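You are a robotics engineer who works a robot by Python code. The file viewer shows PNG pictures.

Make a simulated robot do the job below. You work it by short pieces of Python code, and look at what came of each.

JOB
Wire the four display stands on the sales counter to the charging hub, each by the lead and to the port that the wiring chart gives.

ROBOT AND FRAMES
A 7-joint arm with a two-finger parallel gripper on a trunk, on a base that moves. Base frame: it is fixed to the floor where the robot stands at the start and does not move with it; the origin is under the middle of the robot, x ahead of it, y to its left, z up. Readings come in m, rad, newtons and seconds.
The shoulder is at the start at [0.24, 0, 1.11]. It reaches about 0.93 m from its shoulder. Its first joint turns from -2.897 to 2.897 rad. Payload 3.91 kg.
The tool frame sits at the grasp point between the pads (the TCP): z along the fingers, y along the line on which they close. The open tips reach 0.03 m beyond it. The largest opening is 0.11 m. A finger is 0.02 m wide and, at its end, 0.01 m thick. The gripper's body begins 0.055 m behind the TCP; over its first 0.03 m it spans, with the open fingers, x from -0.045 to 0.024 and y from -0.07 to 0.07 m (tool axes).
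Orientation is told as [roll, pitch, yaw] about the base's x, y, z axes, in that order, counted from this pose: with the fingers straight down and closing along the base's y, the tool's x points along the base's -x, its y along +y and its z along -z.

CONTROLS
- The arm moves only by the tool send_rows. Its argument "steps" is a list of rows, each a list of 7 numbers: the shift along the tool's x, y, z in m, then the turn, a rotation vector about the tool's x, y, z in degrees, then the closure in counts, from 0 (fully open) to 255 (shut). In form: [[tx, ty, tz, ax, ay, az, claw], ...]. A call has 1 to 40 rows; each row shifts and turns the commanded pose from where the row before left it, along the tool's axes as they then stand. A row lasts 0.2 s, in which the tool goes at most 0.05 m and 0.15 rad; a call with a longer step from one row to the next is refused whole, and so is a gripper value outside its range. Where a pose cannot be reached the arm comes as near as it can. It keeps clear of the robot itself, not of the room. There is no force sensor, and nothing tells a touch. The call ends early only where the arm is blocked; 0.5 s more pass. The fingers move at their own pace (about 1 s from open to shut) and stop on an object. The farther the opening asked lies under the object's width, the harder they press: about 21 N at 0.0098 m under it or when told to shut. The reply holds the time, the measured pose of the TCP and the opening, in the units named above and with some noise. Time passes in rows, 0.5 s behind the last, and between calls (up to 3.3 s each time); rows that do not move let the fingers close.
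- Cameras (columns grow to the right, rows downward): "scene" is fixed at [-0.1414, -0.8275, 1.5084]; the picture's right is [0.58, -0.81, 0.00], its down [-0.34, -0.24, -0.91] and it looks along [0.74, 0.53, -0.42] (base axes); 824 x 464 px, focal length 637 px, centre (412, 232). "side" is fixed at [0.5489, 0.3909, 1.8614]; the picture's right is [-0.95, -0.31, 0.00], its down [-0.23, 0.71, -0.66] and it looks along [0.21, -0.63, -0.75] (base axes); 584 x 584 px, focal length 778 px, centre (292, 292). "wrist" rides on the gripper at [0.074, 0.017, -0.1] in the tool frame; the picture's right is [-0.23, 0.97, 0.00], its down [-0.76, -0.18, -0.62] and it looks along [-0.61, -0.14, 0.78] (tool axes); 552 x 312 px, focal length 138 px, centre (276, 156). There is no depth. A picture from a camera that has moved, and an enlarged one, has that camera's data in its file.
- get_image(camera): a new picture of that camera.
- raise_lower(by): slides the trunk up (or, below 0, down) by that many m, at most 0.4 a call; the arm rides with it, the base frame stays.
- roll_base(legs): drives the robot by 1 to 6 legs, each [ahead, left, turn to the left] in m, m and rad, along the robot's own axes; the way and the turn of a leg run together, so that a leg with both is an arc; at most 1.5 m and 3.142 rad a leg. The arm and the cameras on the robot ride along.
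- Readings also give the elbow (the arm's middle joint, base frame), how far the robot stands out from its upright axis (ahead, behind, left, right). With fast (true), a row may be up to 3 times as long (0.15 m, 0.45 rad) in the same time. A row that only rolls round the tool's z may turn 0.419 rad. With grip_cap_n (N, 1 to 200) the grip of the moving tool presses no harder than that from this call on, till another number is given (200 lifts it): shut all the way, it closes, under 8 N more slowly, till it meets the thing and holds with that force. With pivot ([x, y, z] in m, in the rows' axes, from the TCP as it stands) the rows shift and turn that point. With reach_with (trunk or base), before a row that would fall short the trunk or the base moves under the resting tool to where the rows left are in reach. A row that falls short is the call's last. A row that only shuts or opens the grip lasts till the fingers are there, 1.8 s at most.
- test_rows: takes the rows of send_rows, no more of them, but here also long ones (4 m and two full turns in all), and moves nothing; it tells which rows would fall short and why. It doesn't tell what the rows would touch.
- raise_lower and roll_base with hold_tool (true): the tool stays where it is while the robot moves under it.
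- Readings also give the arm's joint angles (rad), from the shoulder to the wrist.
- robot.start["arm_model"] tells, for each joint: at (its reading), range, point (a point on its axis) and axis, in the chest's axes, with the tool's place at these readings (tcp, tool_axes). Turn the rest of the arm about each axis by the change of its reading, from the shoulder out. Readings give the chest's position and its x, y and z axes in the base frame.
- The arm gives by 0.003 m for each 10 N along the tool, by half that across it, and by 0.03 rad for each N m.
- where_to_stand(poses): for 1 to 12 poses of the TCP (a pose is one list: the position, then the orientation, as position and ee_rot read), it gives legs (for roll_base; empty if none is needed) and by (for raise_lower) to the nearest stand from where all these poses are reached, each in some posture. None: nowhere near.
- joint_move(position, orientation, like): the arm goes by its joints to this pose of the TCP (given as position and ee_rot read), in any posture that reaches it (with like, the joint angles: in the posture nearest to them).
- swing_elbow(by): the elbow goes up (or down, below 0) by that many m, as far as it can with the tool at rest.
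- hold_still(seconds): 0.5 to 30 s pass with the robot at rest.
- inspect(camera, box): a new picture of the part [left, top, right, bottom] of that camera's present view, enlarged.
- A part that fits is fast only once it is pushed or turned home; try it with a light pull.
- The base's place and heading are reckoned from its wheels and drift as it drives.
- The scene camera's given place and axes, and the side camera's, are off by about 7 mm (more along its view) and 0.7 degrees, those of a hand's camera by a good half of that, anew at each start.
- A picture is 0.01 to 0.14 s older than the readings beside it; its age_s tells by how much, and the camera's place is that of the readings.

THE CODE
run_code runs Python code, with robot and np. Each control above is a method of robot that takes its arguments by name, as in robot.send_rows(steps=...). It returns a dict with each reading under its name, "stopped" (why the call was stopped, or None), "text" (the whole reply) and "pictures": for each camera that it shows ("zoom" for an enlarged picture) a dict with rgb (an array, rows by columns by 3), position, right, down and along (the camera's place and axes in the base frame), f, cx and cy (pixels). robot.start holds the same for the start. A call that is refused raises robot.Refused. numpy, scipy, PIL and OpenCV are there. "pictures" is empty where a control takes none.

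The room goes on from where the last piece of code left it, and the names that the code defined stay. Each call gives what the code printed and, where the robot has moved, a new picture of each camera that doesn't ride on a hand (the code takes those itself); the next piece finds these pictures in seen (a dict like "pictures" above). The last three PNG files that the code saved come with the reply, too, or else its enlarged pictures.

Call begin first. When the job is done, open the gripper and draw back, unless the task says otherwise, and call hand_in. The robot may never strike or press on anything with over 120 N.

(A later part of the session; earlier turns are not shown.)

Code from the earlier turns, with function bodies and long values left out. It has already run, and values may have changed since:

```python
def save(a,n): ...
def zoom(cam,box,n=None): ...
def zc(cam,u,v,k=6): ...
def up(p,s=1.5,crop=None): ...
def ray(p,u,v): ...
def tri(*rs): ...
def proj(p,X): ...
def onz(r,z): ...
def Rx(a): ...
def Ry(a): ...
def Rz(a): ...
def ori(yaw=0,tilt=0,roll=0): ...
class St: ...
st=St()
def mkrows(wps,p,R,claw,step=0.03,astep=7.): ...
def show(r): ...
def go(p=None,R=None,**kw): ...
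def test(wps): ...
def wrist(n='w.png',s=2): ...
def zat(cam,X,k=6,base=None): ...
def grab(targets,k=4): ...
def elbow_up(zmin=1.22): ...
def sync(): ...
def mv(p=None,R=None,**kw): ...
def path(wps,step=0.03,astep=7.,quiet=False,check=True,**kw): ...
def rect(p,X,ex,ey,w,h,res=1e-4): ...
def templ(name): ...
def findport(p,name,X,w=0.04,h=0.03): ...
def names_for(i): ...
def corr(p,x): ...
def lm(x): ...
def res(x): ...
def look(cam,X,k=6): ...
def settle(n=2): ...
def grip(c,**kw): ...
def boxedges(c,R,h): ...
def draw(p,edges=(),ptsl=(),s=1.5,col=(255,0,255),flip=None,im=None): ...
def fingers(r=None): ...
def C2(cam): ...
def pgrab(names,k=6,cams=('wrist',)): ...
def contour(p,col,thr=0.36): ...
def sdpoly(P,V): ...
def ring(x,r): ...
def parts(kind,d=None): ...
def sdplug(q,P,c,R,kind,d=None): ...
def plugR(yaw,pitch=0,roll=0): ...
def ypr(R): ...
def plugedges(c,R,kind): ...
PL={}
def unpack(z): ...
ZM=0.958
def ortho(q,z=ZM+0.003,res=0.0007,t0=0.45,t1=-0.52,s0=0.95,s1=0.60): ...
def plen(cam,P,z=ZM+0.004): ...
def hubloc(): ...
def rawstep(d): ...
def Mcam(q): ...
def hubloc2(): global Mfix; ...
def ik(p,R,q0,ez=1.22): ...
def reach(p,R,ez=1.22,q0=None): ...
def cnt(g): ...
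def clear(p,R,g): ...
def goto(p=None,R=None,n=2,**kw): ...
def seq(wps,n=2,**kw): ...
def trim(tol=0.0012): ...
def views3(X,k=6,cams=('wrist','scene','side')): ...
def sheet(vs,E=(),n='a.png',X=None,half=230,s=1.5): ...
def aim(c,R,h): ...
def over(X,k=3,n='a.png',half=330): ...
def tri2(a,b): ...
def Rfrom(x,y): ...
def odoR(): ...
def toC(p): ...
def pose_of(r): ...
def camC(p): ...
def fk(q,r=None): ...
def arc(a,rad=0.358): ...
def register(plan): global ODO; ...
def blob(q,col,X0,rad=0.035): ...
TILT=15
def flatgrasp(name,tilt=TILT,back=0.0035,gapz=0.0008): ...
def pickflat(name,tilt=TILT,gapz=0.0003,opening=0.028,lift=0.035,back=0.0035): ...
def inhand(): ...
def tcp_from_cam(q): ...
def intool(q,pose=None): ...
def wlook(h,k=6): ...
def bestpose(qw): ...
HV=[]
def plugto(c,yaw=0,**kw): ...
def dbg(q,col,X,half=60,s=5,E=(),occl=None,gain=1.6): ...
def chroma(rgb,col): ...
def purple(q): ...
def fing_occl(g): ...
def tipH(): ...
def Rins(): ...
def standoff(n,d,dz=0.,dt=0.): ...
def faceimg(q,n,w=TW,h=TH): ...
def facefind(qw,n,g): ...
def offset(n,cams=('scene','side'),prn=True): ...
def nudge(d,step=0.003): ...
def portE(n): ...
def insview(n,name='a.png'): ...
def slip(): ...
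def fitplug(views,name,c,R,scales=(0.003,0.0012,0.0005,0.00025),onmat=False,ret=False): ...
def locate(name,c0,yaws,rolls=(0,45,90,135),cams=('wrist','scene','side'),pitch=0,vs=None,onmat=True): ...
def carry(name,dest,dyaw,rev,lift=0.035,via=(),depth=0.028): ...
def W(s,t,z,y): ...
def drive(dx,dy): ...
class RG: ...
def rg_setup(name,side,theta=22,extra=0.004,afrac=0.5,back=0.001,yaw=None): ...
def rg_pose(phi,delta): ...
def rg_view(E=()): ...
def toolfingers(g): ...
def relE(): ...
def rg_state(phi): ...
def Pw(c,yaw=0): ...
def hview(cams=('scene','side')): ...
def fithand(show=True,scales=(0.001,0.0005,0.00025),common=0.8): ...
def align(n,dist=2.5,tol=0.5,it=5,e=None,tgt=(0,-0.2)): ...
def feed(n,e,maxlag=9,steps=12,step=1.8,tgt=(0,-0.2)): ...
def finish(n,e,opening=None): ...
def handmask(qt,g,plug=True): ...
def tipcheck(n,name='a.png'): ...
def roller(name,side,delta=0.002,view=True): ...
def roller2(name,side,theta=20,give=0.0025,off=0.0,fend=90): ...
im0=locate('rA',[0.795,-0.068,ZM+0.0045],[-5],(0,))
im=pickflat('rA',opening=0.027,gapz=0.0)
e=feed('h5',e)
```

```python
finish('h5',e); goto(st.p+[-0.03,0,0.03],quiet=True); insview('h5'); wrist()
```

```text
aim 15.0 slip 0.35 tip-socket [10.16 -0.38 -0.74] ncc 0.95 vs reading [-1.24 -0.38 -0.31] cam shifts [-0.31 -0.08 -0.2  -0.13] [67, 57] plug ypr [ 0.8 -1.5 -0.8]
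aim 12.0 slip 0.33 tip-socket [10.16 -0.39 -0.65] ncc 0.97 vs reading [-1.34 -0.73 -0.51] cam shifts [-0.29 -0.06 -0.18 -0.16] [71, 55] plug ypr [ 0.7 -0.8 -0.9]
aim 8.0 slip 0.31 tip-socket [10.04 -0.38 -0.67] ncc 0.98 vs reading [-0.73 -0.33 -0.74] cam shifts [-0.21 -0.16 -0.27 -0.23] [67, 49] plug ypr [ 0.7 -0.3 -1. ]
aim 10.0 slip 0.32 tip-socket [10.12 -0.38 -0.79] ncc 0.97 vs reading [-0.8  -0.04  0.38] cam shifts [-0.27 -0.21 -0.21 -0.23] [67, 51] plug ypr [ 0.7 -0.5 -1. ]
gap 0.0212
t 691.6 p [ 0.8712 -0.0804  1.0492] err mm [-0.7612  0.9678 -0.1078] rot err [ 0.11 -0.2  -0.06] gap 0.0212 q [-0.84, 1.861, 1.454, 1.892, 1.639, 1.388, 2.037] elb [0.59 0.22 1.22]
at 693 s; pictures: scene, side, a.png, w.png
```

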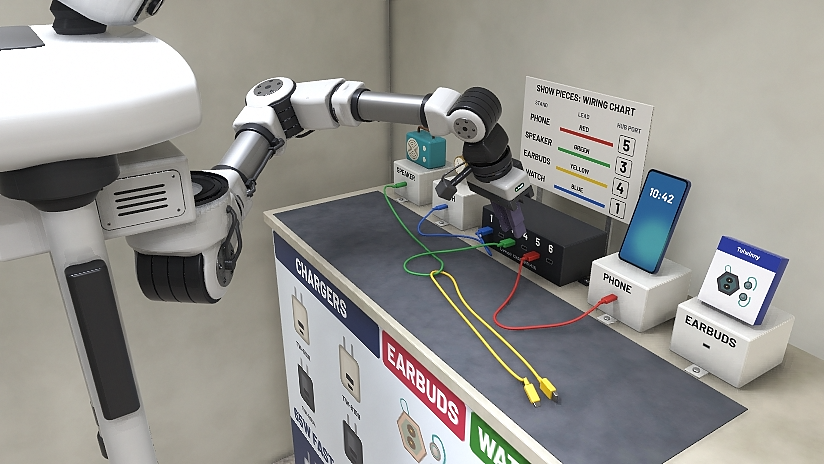

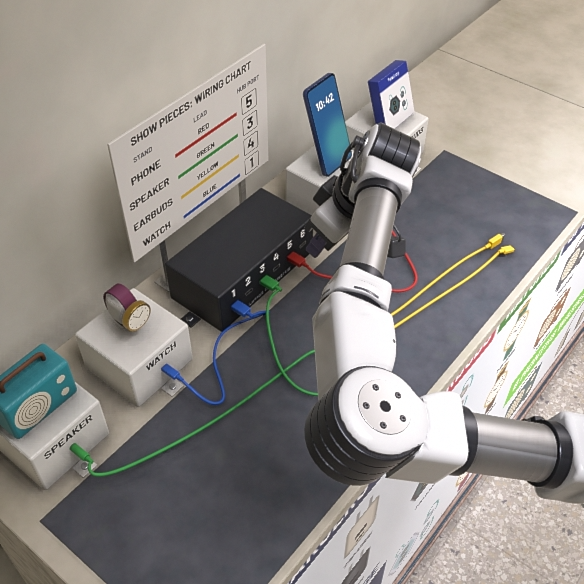

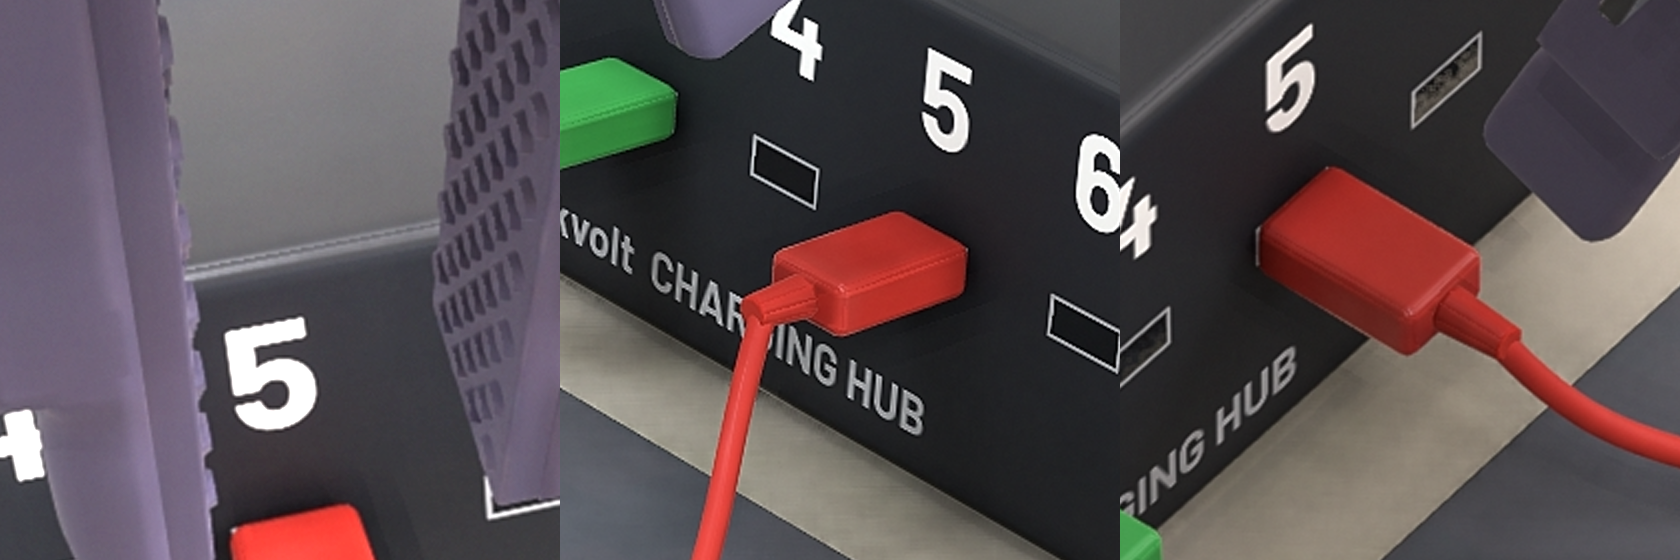

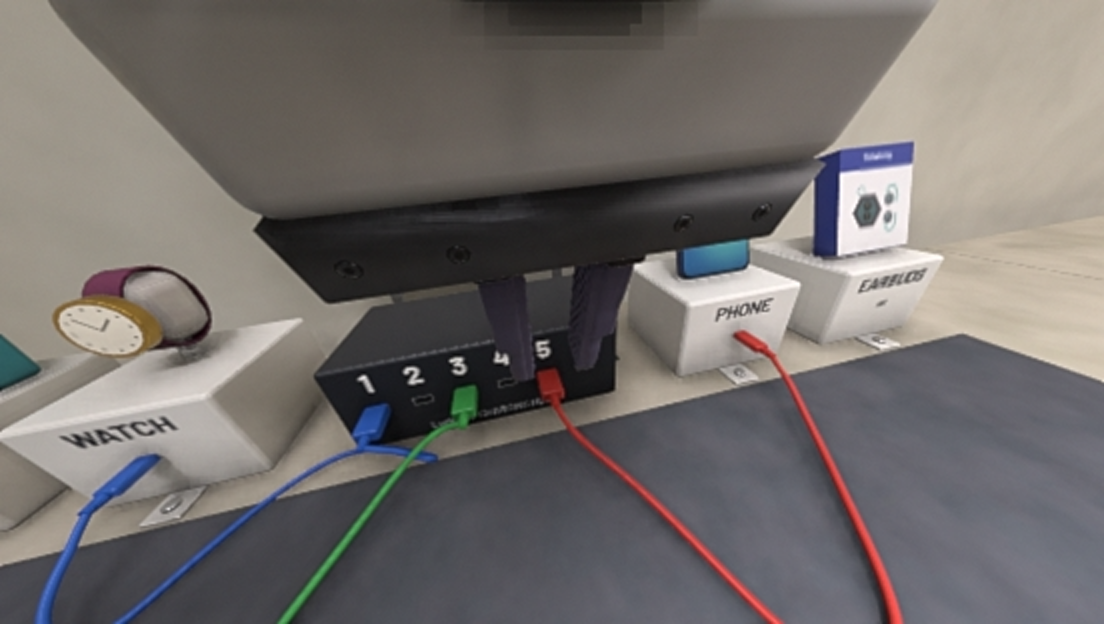

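```python
grip(cnt(0.07))
q=reach(np.array([0.675,-0.345,1.04]),ori(85,0,0))
seq([(np.array([0.78,-0.18,1.09]),ori(30,5)),(np.array([0.70,-0.32,1.07]),ori(75,0)),(np.array([0.672,-0.345,1.04]),ori(85,0,0))],step=0.03,astep=7); elbow_up(1.2); settle(1)
print(tri2((549,389),(496,240)),tri2((533,396),(508,249)))
over([0.67,-0.335,ZM],6,'a.png',half=330); wrist()
```

```text
gap 0.0699
q [-0.19  1.86  1.45  1.83  1.26  1.61 -0.  ] err 0.0 elb [0.67 0.02 1.22]
t 697.2 p [ 0.671  -0.3414  1.0415] err mm [-0.9703  3.556   1.5   ] rot err [ 0.23 -0.02  0.15] gap 0.0699 q [-0.201, 1.915, 1.475, 1.843, 1.215, 1.569, 0.002] elb [0.67 0.02 1.24]  
(array([ 0.6908, -0.3444,  0.968 ]), [0.0002, 0.0002]) (array([ 0.6662, -0.3411,  0.9652]), [0.0005, 0.0005])
at 698 s; pictures: scene, side, a.png, w.png
```

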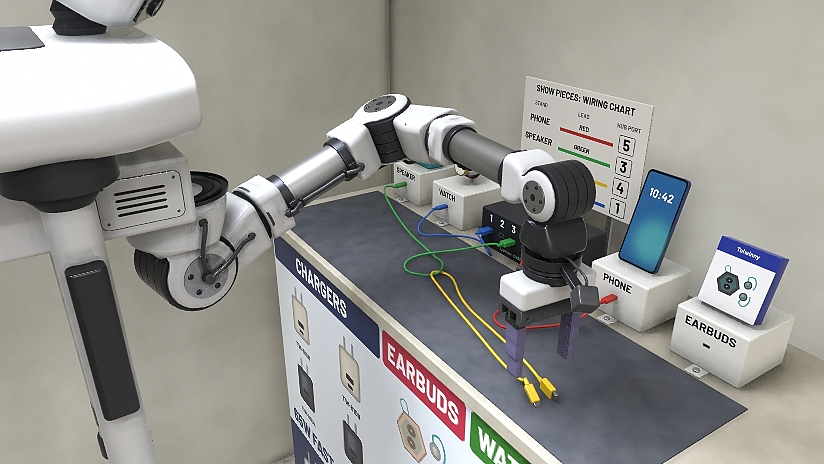

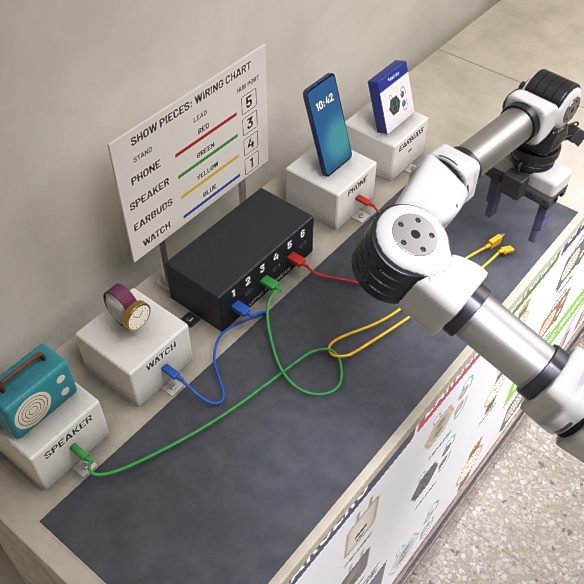

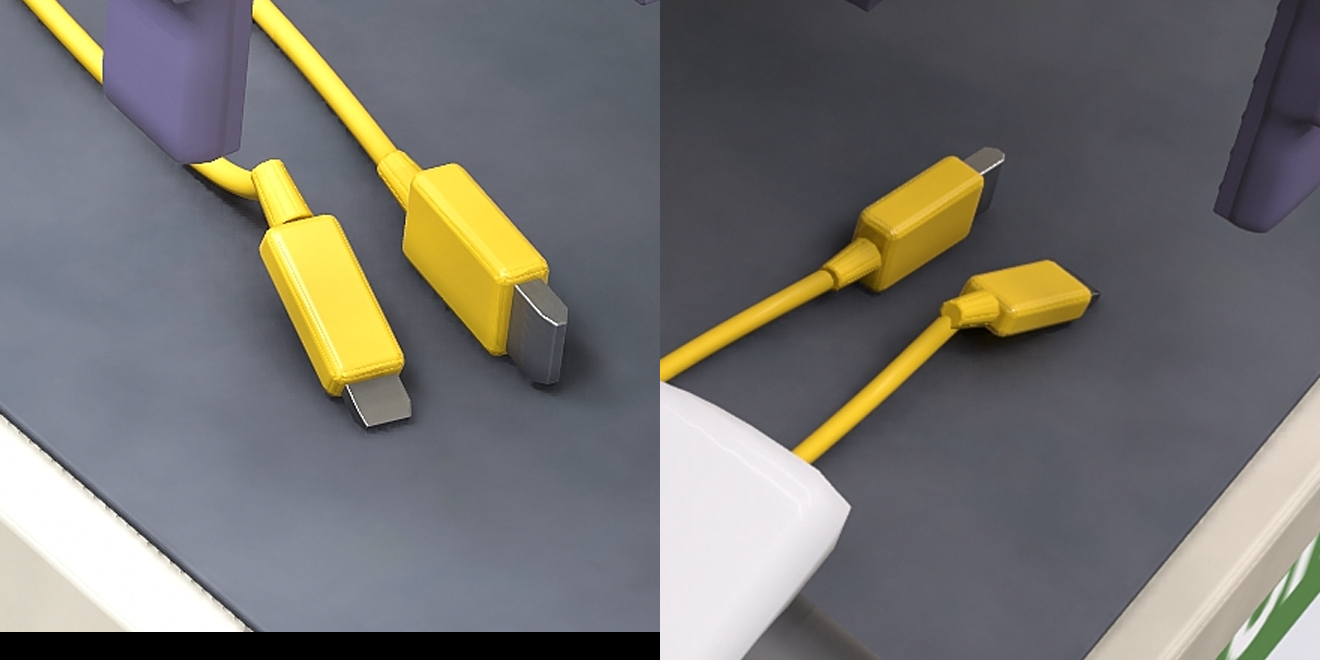

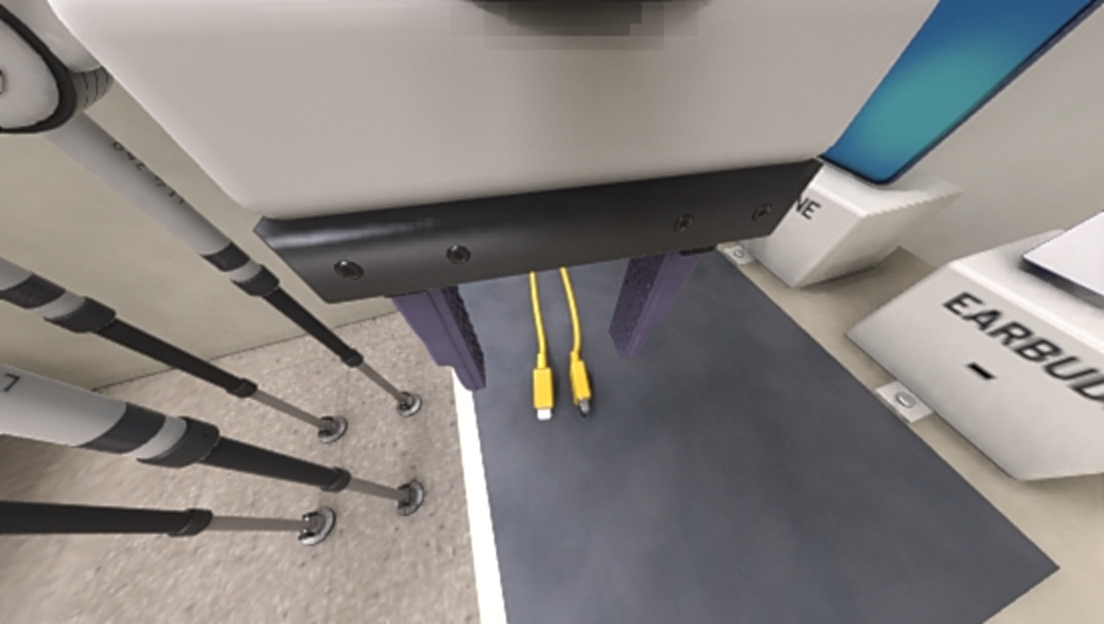

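```python
def locate2(name,c,y,pitch,roll):
    vs=views3(np.array(c),6); r_=fitplug(vs,name,np.array(c),plugR(y,pitch,roll),scales=(0.002,0.001,0.0005,0.00025))
    PL[name]=r_[:2]; print(name,r_[0],ypr(r_[1]).round(1),r_[2],r_[4].round(1))
    return sheet(r_[3],plugedges(*r_[:2],name[1]),None,X=r_[0],half=200)
i1=locate2('yA',[0.690,-0.343,ZM+0.008],-95,0,90); i2=locate2('yC',[0.665,-0.342,ZM+0.007],-100,-18,0)
save(np.vstack([i1,i2]),'a.png')
am=robot.start['arm_model']; print([j['range'] for j in am['joints']] if 'joints' in am else am)
```

```text
yA [ 0.6913 -0.3417  0.9667] [-101.7   -1.3  -89.4] [157, 160, 154] [ 0.6 -0.6  0.1 -0.3 -0.1 -0.1]
yC [ 0.6667 -0.3377  0.9666] [-104.3  -20.8   -3.5] [173, 191, 105] [ 0.7 -0.5 -0.  -0.4 -0.1 -0.3]
{'at': [0.73304, 2.08654, 0.95417, 1.94499, 0.83444, 1.86244, 0.18326], 'range': [[-2.86234, 2.86234], [-1.15192, 2.16421], [-2.56563, 2.56563], [0.03491, 2.56563], [-2.86234, 2.86234], [-2.00713, 2.00713], [-3.00197, 3.00197]], 'point': [[0.1, 0.0, 0.1], [0.1, 0.0, 0.0], [0.1698, -0.0629, 0.0533], [0.306, -0.2242, 0.1953], [0.209, -0.2687, 0.2512], [-0.0216, -0.3113, 0.3216], [-0.0216, -0.3113, 0.2516]], 'axis': [[0.0, 0.0, -1.0], [-0.6691, -0.7431, 0.0], [0.6465, -0.5821, 0.4932], [-0.088, -0.699, -0.7097], [-0.9417, -0.1738, 0.288], [0.1815, -0.9834, -0.0002], [-0.0004, 0.0001, -1.0]], 'slides': [False, False, False, False, False, False, False], 'tcp': [-0.0217, -0.3112, 0.1166], 'tool_axes': [[-1.0, 0.0007, 0.0004], [0.0007, 1.0, 0.0001], [-0.0004, 0.0001, -1.0]]}
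at 698 s; pictures: a.png
```

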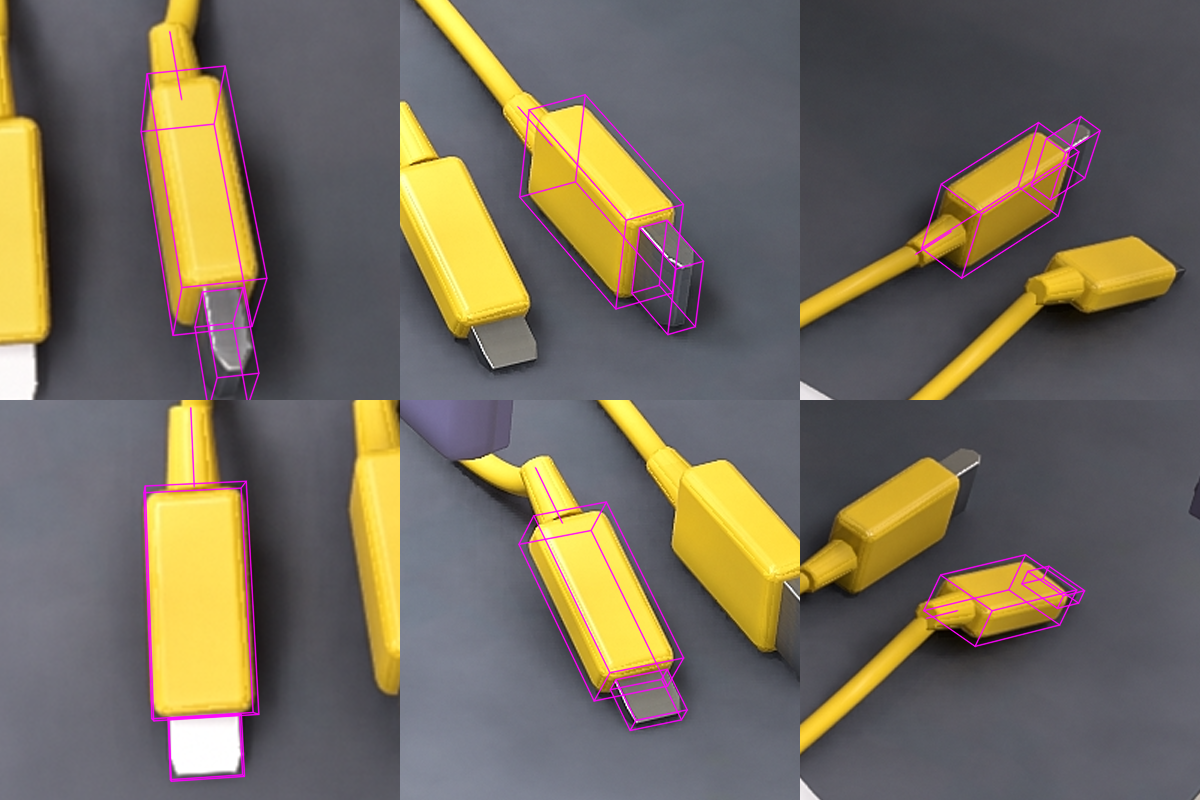

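```python
c,Rp=PL['yA']; y=ypr(Rp)[0]; R=ori(y+180); hh=np.array([0,0,0.0295]); lf=Rz(y)[:,1]
pg=aim([c[0],c[1],ZM+0.008],R,hh)+lf*0.0008
grip(cnt(0.0155)); goto(pg+[0,0,0.014],R); trim(0.0006)
i1=sheet(views3(c),(),None,X=c,half=200)
goto(pg,R,step=0.004); i2=sheet(views3(c),(),None,X=c,half=200)
save(np.vstack([i1,i2]),'a.png')
for yy in (-104,-95,-88,-84,-80):
    for tl in (0,):
        q0=np.array(st.last['joint angles']); q0[6]=2.9
        print(yy,tl,end=' '); reach(aim(PL['yC'][0],ori(yy,tl),[0,0,0.028]),ori(yy,tl),q0=q0)
```

```text
gap 0.0156
t 699.4 p [ 0.6925 -0.3388  1.0111] err mm [0.4518 3.0449 1.6   ] rot err [0.08 0.1  0.11] gap 0.0156 q [-0.204, 1.859, 1.524, 1.82, 1.279, 1.546, 0.157] elb [0.67 0.02 1.21]  
t 700.1 p [ 0.692  -0.3425  1.0092] err mm [-0.0509 -0.6804 -0.3   ] rot err [0.18 0.02 0.11] gap 0.0156 q [-0.195, 1.857, 1.527, 1.817, 1.283, 1.545, 0.154] elb [0.68 0.02 1.21]  
t 701.4 p [ 0.6927 -0.3439  0.9941] err mm [ 0.6716 -2.01   -1.4   ] rot err [0.18 0.02 0.11] gap 0.0156 q [-0.192, 1.84, 1.55, 1.826, 1.304, 1.525, 0.147] elb [0.68 0.02 1.21]  
-104 0 q [-0.12  1.46  1.25  1.99  1.57  1.93  3.  ] err 3.318 elb [ 0.69 -0.    1.08]
-95 0 q [-0.14  1.47  1.26  1.93  1.57  1.9   3.  ] err 0.836 elb [0.69 0.   1.08]
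-88 0 q [-0.21  1.88  1.55  1.91  1.28  1.49  2.99] err 0.0 elb [0.67 0.02 1.22]
-84 0 q [-0.21  1.88  1.55  1.91  1.28  1.49  2.92] err 0.0 elb [0.67 0.02 1.22]
-80 0 q [-0.21  1.88  1.55  1.91  1.28  1.49  2.85] err 0.0 elb [0.67 0.02 1.22]
at 701 s; pictures: scene, side, a.png
```

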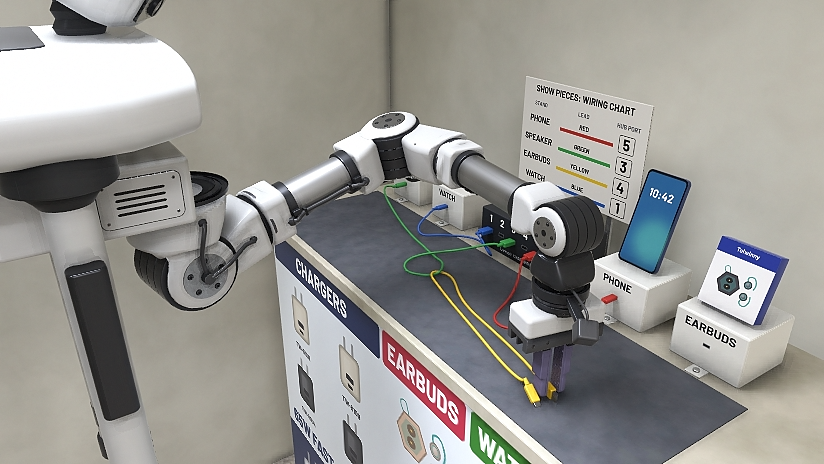

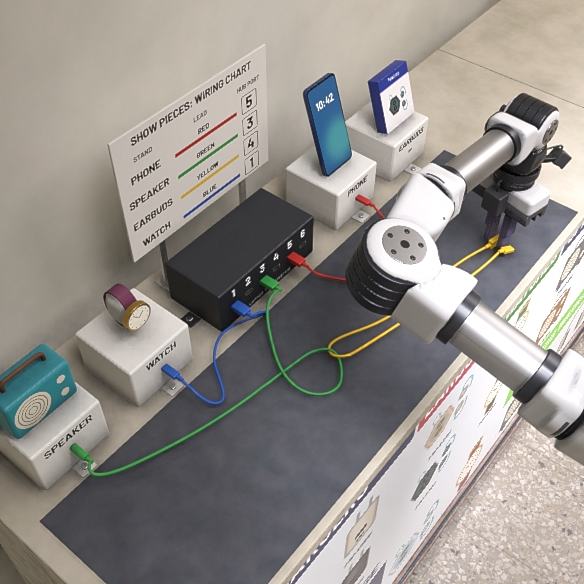

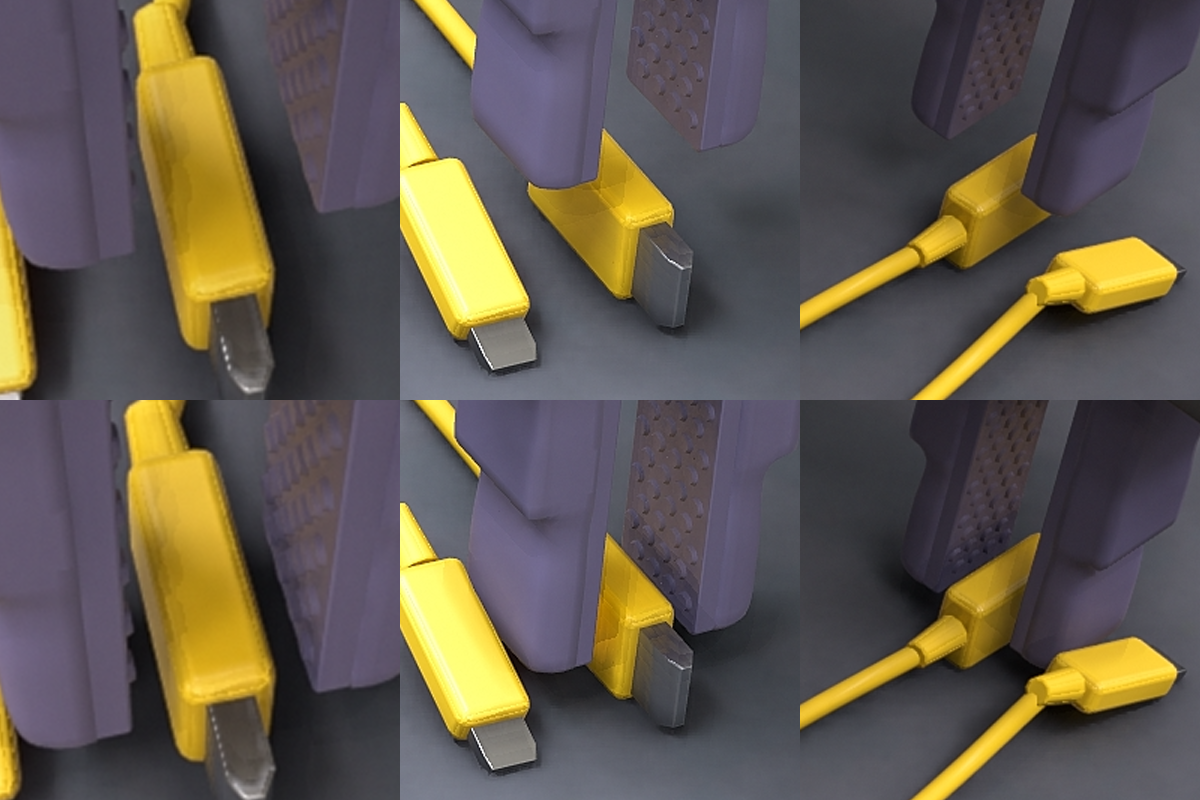

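```python
grip(255); goto(st.p+[0,0,0.03],step=0.01,quiet=True)
wp=[([0.735,-0.335,ZM+0.055],-70),([0.775,-0.29,ZM+0.065],-30),([0.785,-0.20,ZM+0.065],5),([0.79,-0.10,ZM+0.05],15),([0.795,-0.04,ZM+0.04],10)]
q=None
for c_,y_ in wp: q=reach(aim(c_,ori(y_+180),hh),ori(y_+180),q0=q)
seq([(aim(c_,ori(y_+180),hh),ori(y_+180)) for c_,y_ in wp],step=0.02,astep=6)
over([0.74,-0.15,ZM],2.5,'a.png',half=400); wrist()
```

```text
gap 0.0079
q [-0.2   1.87  1.49  1.68  1.26  1.62 -0.27] err 0.0 elb [0.67 0.02 1.22]
q [-0.3   1.87  1.47  1.64  1.27  1.65 -0.84] err 0.0 elb [0.67 0.05 1.22]
q [-0.53  1.86  1.43  1.77  1.25  1.64 -1.35] err 0.0 elb [0.64 0.13 1.22]
q [-0.79  1.87  1.44  1.87  1.25  1.6  -1.36] err 0.0 elb [0.6  0.2  1.22]
q [-0.92  1.87  1.47  1.88  1.26  1.58 -1.15] err 0.0 elb [0.56 0.24 1.22]
t 709.6 p [ 0.795  -0.0415  1.025 ] err mm [-0.0213 -1.4942 -2.5   ] rot err [-0.2   0.14  0.01] gap 0.0079 q [-0.92, 1.873, 1.475, 1.878, 1.25, 1.567, -1.141] elb [0.57 0.24 1.22]
at 710 s; pictures: scene, side, a.png, w.png
```

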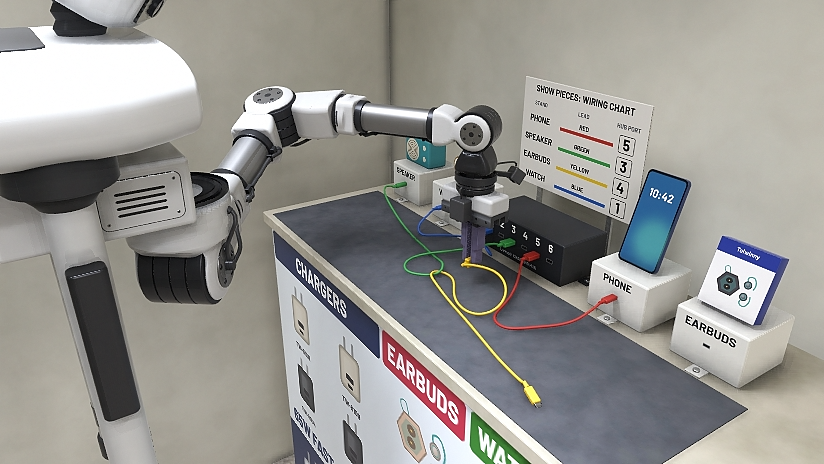

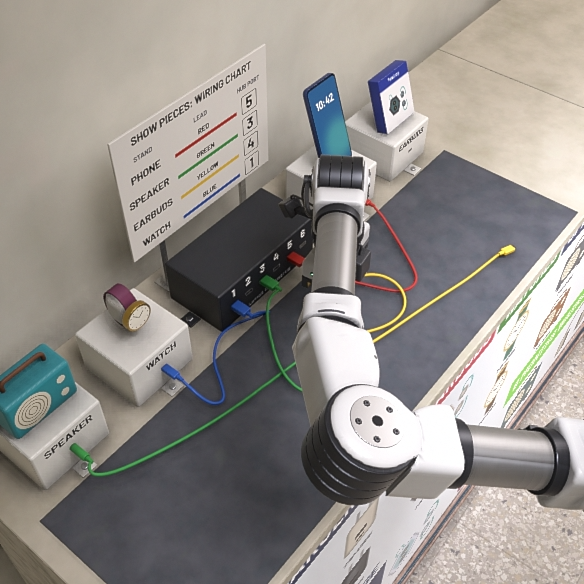

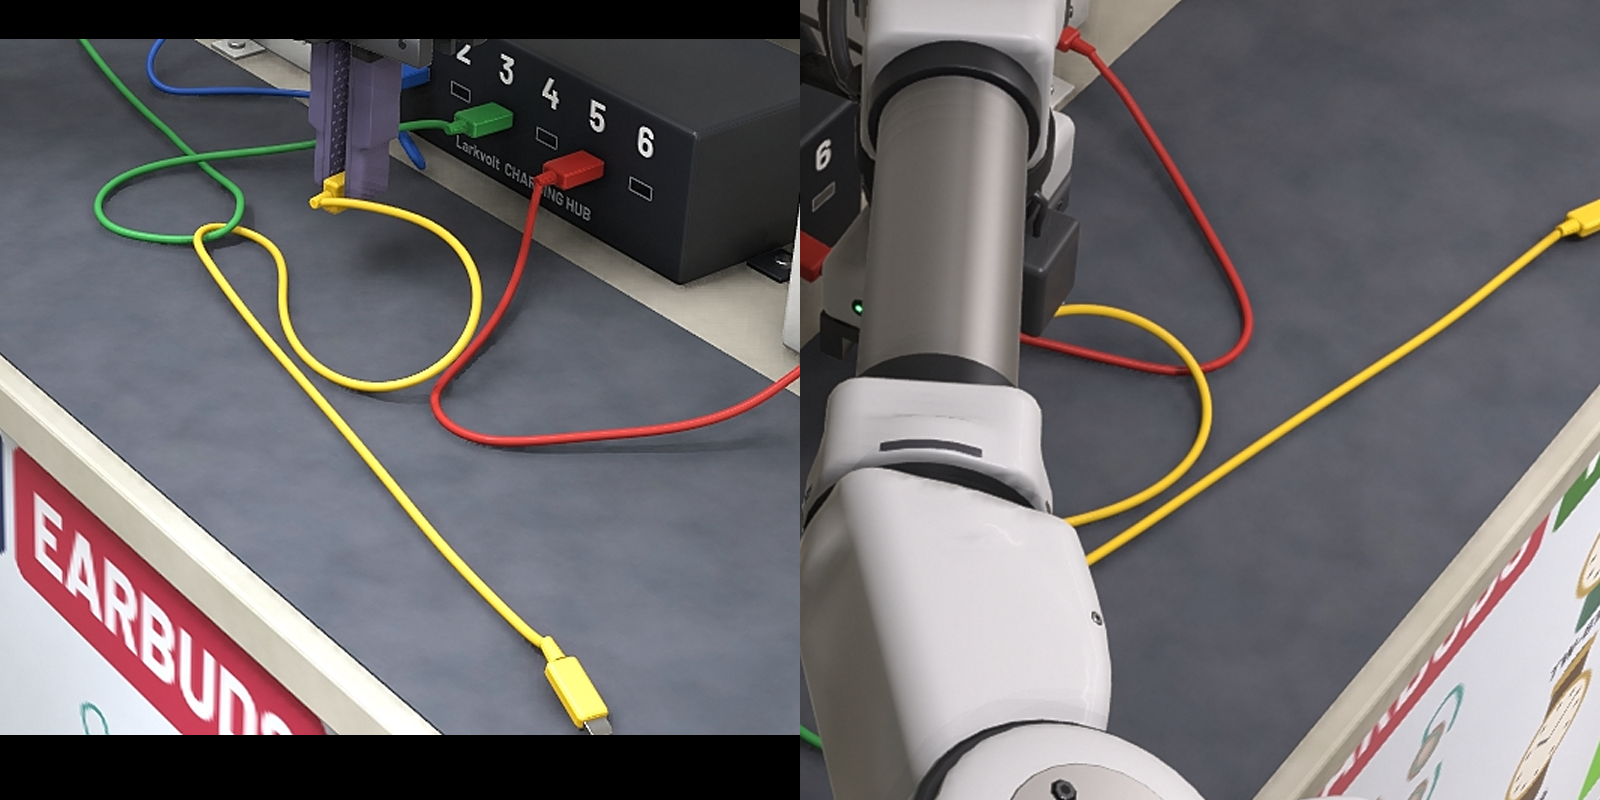

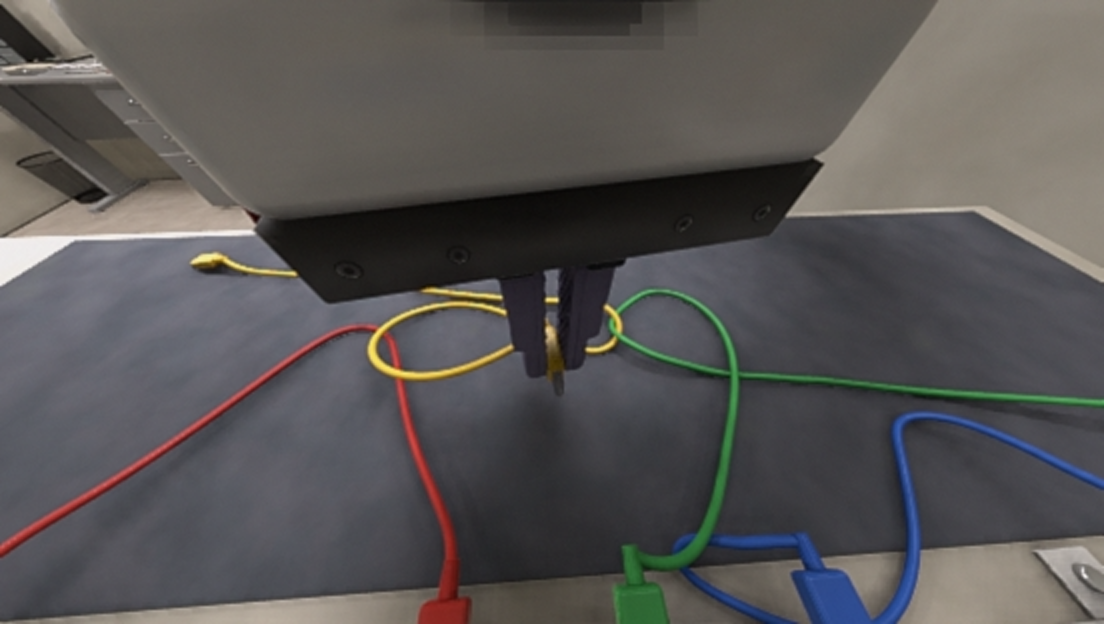

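```python
R2=ori(180+25); X=np.array([0.80,-0.045,ZM+0.0088])
goto(aim(X+[0,0,0.015],R2,hh),R2,step=0.01); trim(); goto(aim(X,R2,hh),R2,step=0.006); grip(cnt(0.018)); goto(st.p+[0,0,0.04],step=0.006,quiet=True)
grip(cnt(0.045)); save(sheet(views3(X,5),(),None,X=X,half=250),'a.png'); wrist()
```

```text
t 710.7 p [ 0.8001 -0.047   1.0084] err mm [ 0.0941 -2.0326 -2.9   ] rot err [-0.15  0.18 -0.03] gap 0.0079 q [-0.901, 1.883, 1.527, 1.876, 1.255, 1.517, -1.405] elb [0.57 0.23 1.22]  
t 711.4 p [ 0.8006 -0.0461  1.0117] err mm [ 0.5913 -1.093   0.4   ] rot err [-0.15  0.18 -0.14] gap 0.0079 q [-0.902, 1.885, 1.524, 1.873, 1.253, 1.52, -1.4] elb [0.57 0.23 1.22]  
t 712.8 p [ 0.7998 -0.0457  0.9963] err mm [-0.1834 -0.7469  0.    ] rot err [ 0.2  -0.16 -0.14] gap 0.0079 q [-0.901, 1.873, 1.55, 1.888, 1.281, 1.499, -1.41] elb [0.57 0.23 1.22]  
gap 0.0182
gap 0.045
at 717 s; pictures: scene, side, a.png, w.png
```

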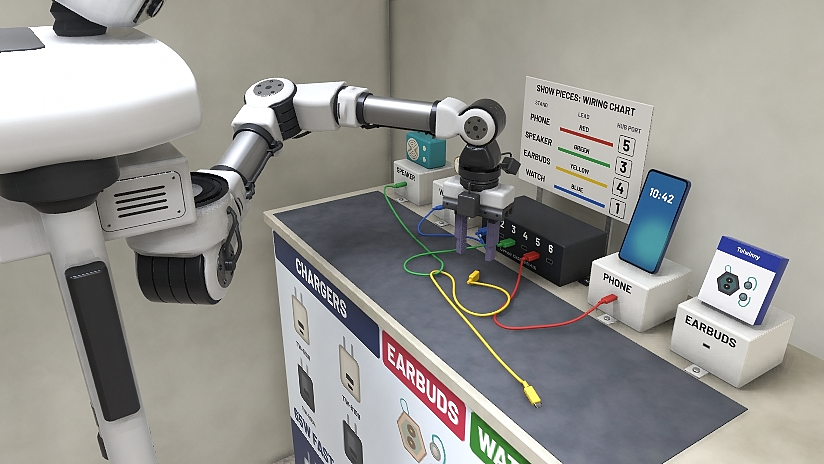

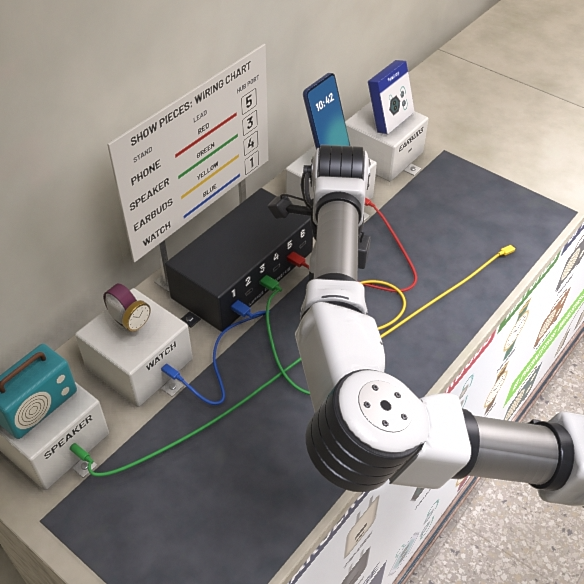

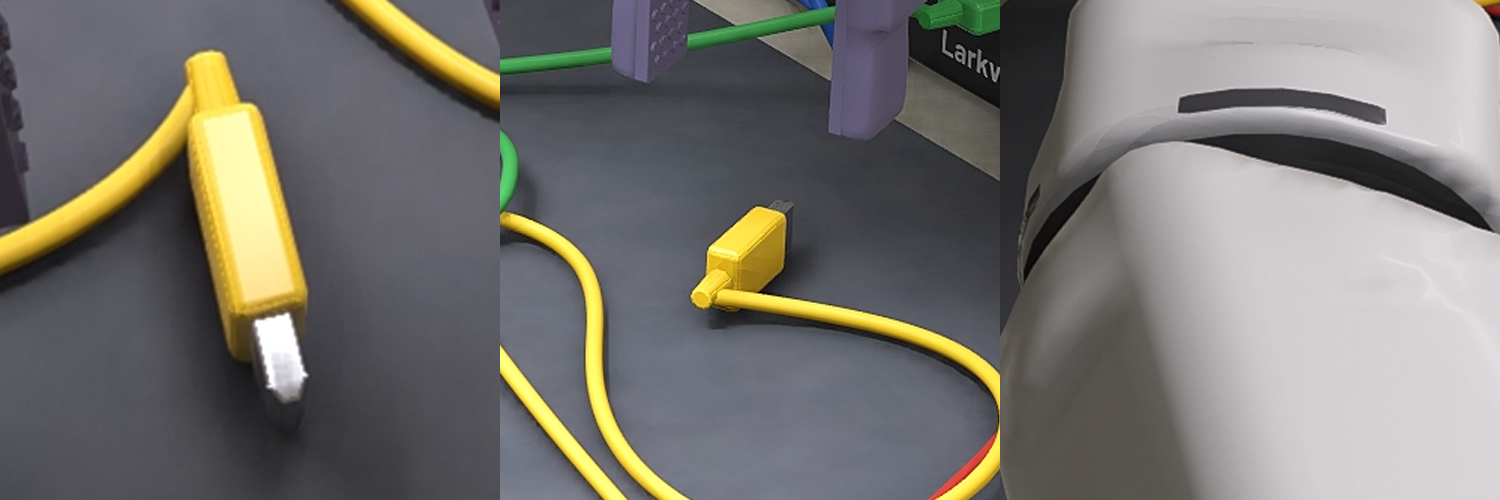

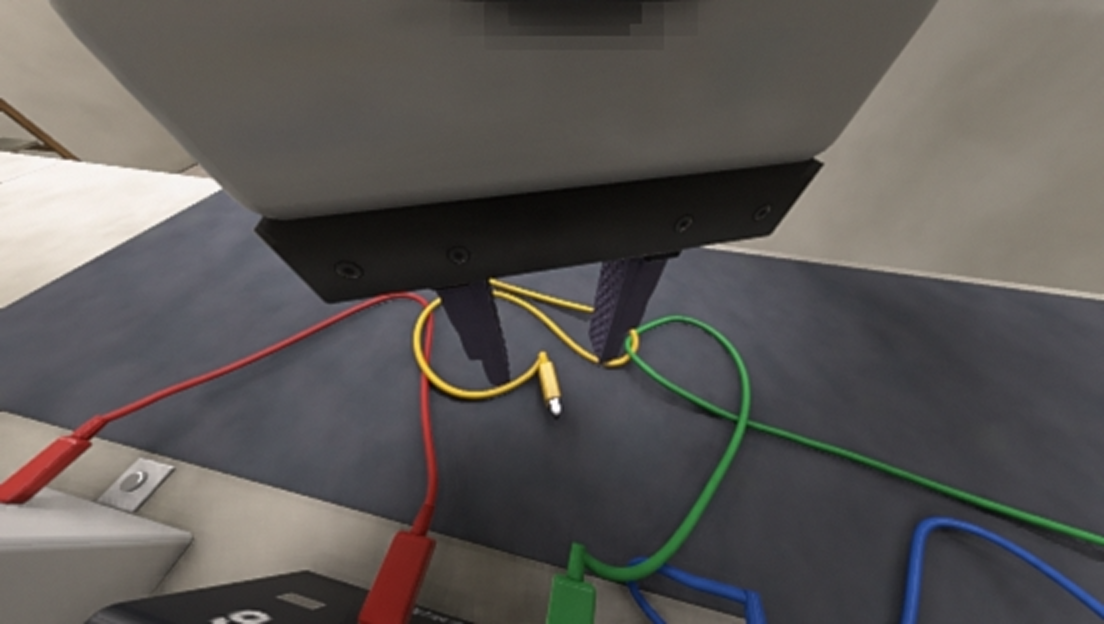

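```python
goto(st.p+[-0.03,0,0.05],quiet=True)
wp=[(np.array([0.76,-0.10,1.09]),ori(150)),(np.array([0.74,-0.16,1.09]),ori(90)),(np.array([0.71,-0.24,1.09]),ori(20)),(np.array([0.68,-0.32,1.08]),ori(-40)),(np.array([0.667,-0.338,1.06]),ori(-70))]
seq(wp,step=0.03,astep=8); elbow_up(1.2)
goto(np.array([0.667,-0.338,1.035]),ori(-82),astep=4); settle(1)
save(locate2('yC',PL['yC'][0],-104,-20,0),'a.png'); wrist()
```

```text
t 725.1 p [ 0.6671 -0.3377  1.0585] err mm [ 0.1314  0.3114 -1.5   ] rot err [ 0.02 -0.23 -0.  ] gap 0.045 q [-0.178, 1.745, 1.304, 1.852, 1.328, 1.777, 2.648] elb [0.68 0.01 1.18]  
t 727.6 p [ 0.6673 -0.3387  1.0344] err mm [ 0.3017 -0.6941 -0.6   ] rot err [ 0.18 -0.03 -0.26] gap 0.045 q [-0.216, 2.016, 1.557, 1.874, 1.143, 1.456, 2.946] elb [0.66 0.02 1.27]  
yC [ 0.6663 -0.339   0.9645] [-102.7  -12.7   -1.1] [177, 163, 129] [ 0.3  0.6  0.  -0.3 -0.4  0. ]
at 728 s; pictures: scene, side, a.png, w.png
```

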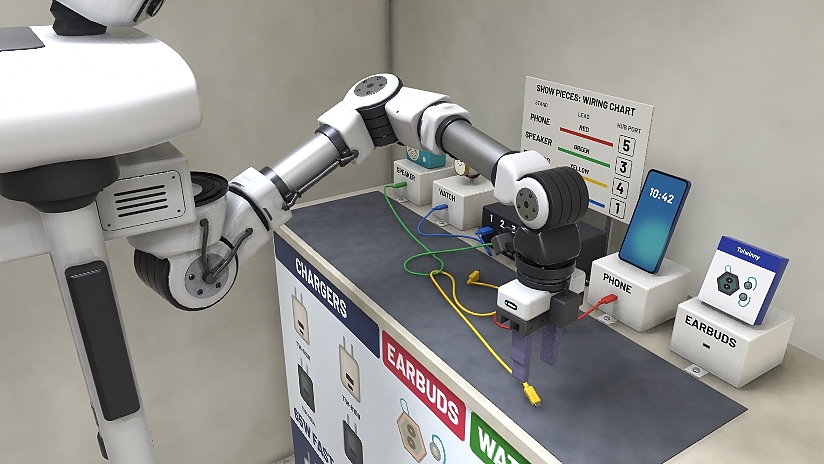

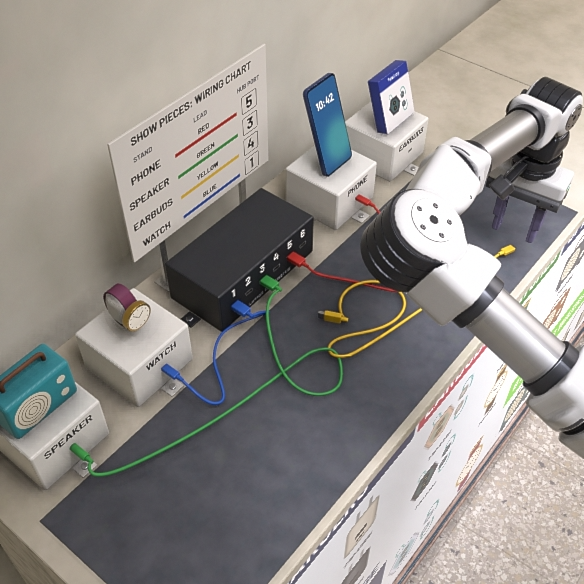

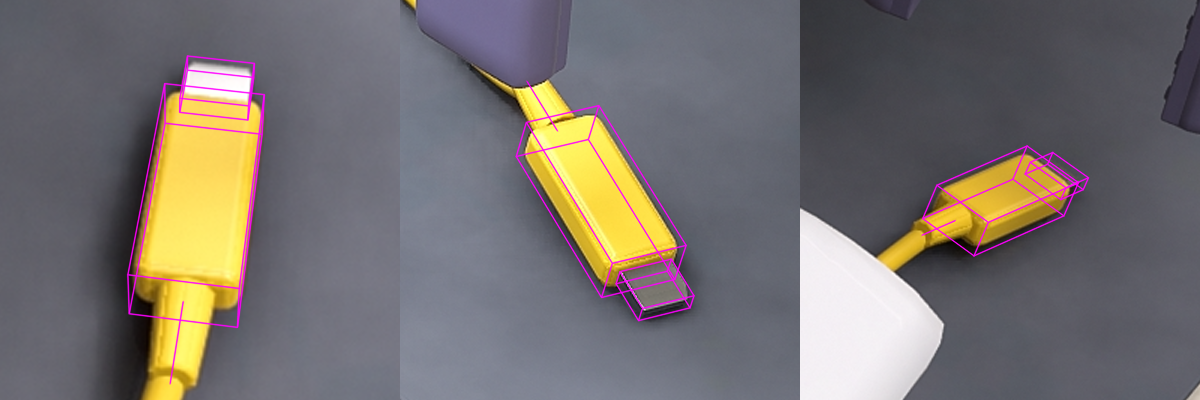

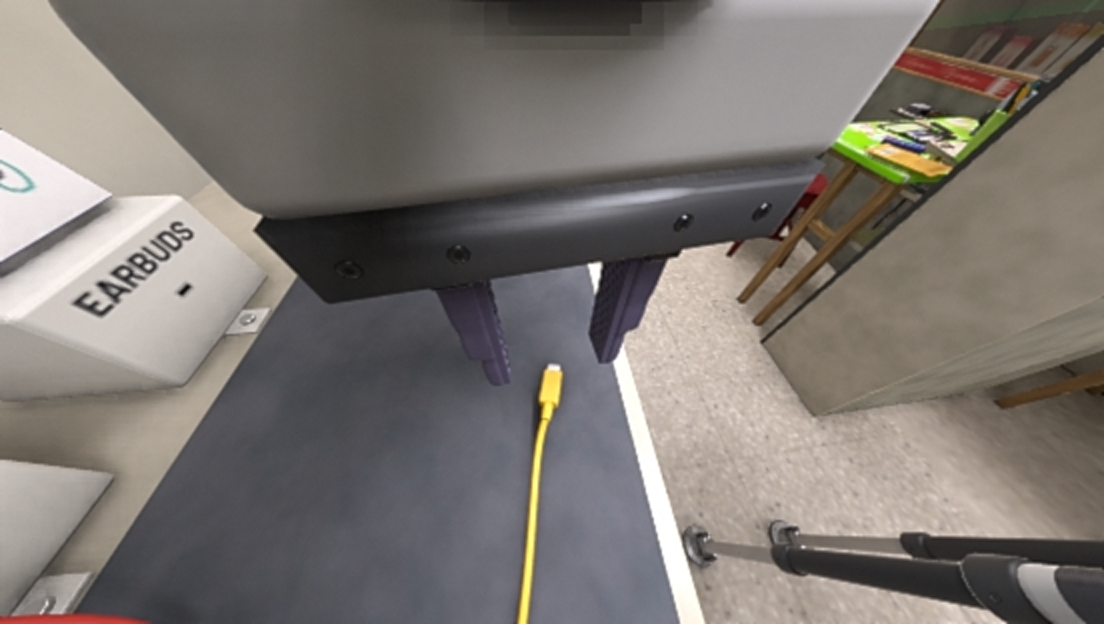

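```python
c,Rp=PL['yC']; R=ori(-83,4); hh=np.array([-0.0012,0,0.027]); pg=aim(c,R,hh); reach(pg,R); print(clear(pg,R,0.028))
grip(cnt(0.028)); goto(pg+[0,0,0.012],R,step=0.012); trim(0.0008); goto(pg,R,step=0.004)
i1=sheet(views3(c),(),None,X=c,half=200)
grip(cnt(0.016)); grip(255)
i2=sheet(views3(c),(),None,X=c,half=200); save(np.vstack([i1,i2]),'a.png')
st.h=hh.copy(); st.hR=R.T@plugR(-83,-12.7,0); st.name='yC' 
```

```text
q [-0.26  1.88  1.55  1.96  1.29  1.41  2.91] err 0.0 elb [0.67 0.04 1.22]
[  2.7  86.5 107.5]
gap 0.0279
t 729.7 p [ 0.6646 -0.335   1.003 ] err mm [-1.2765  0.8896 -0.3496] rot err [ 0.06 -0.11 -0.29] gap 0.0279 q [-0.258, 1.881, 1.522, 1.95, 1.281, 1.435, 2.909] elb [0.67 0.04 1.22]  
t 730.5 p [ 0.6659 -0.3372  1.0011] err mm [-0.0101 -1.3027 -2.2496] rot err [0.1  0.07 0.27] gap 0.0279 q [-0.253, 1.845, 1.506, 1.944, 1.307, 1.464, 2.896] elb [0.67 0.04 1.21]  
t 731.5 p [ 0.6662 -0.3366  0.9914] err mm [ 0.2784 -0.6571  0.0504] rot err [ 0.05 -0.05  0.34] gap 0.0279 q [-0.253, 1.833, 1.525, 1.951, 1.326, 1.449, 2.892] elb [0.68 0.04 1.2 ]  
gap 0.0162
gap 0.0112
at 733 s; pictures: scene, side, a.png
```

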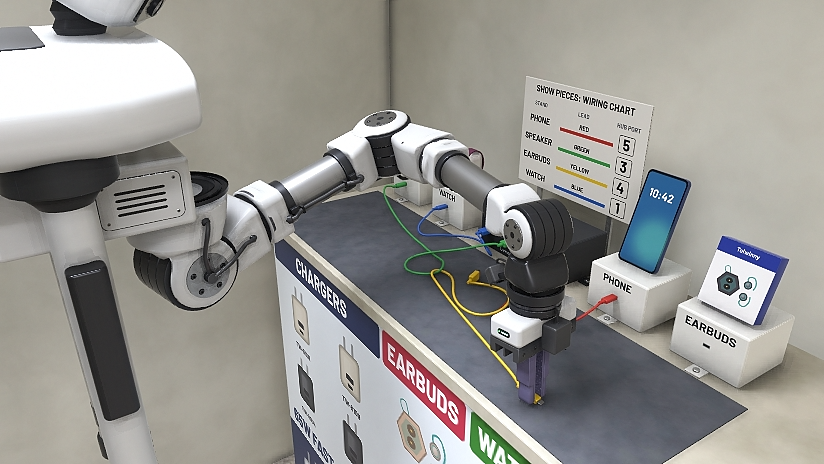

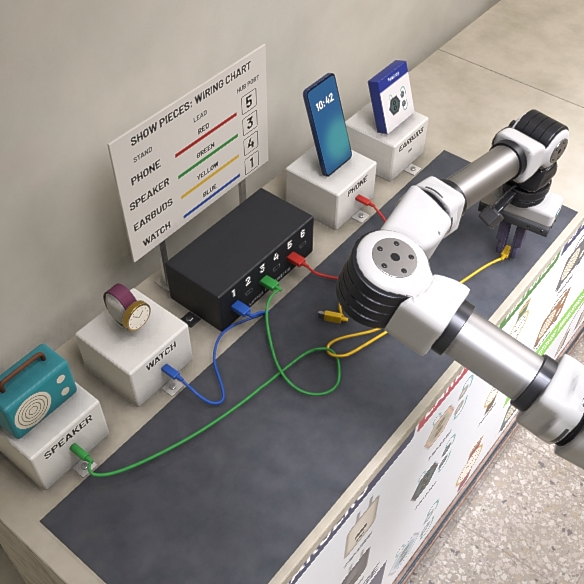

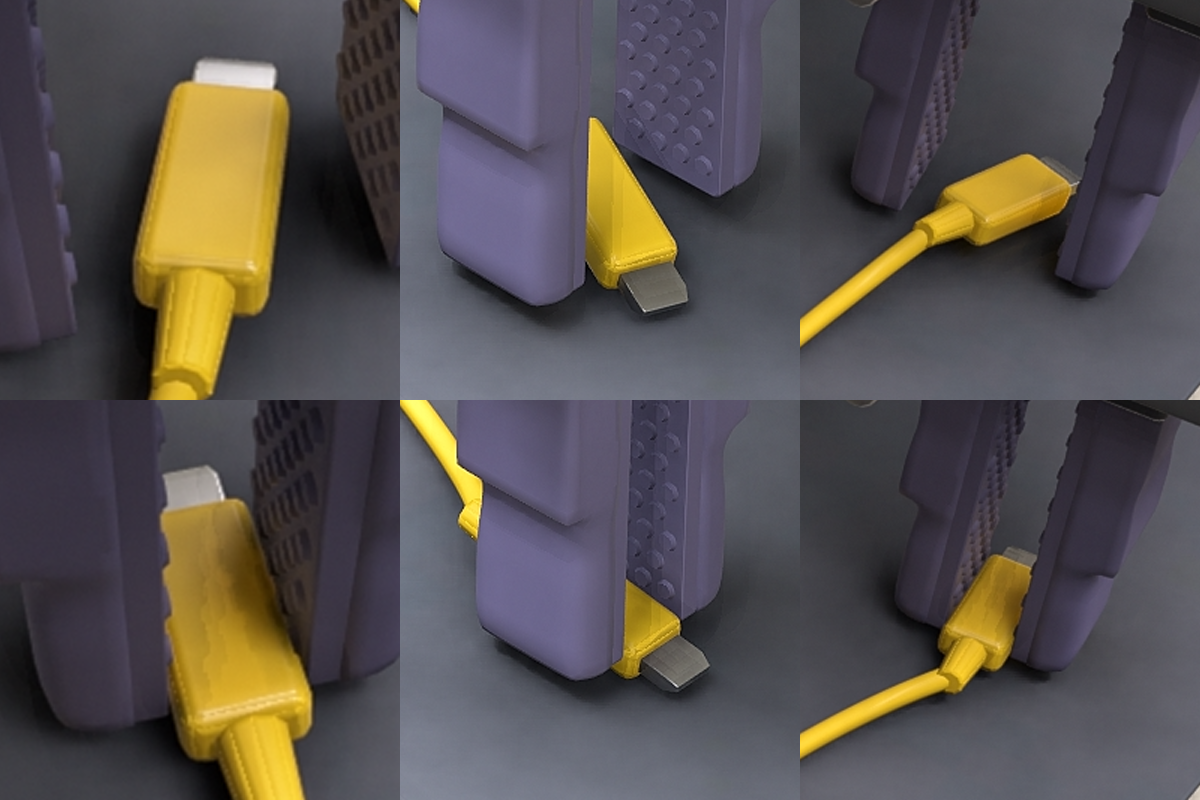

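```python
goto(st.p+[0,0,0.035],step=0.008,quiet=True)
HV.clear(); hview()
plugto([0.72,-0.385,1.02],-50,step=0.012,astep=5,quiet=True); elbow_up(1.2); hview()
im1=over([0.77,-0.08,ZM],2.5,None,half=300)
plugto([0.79,-0.41,1.02],-25,step=0.012,astep=5,quiet=True); elbow_up(1.2); hview()
im2=over([0.77,-0.08,ZM],2.5,None,half=300)
save(np.vstack([im1,im2]),'b.png')
```

```text
at 738 s; pictures: scene, side, b.png
```

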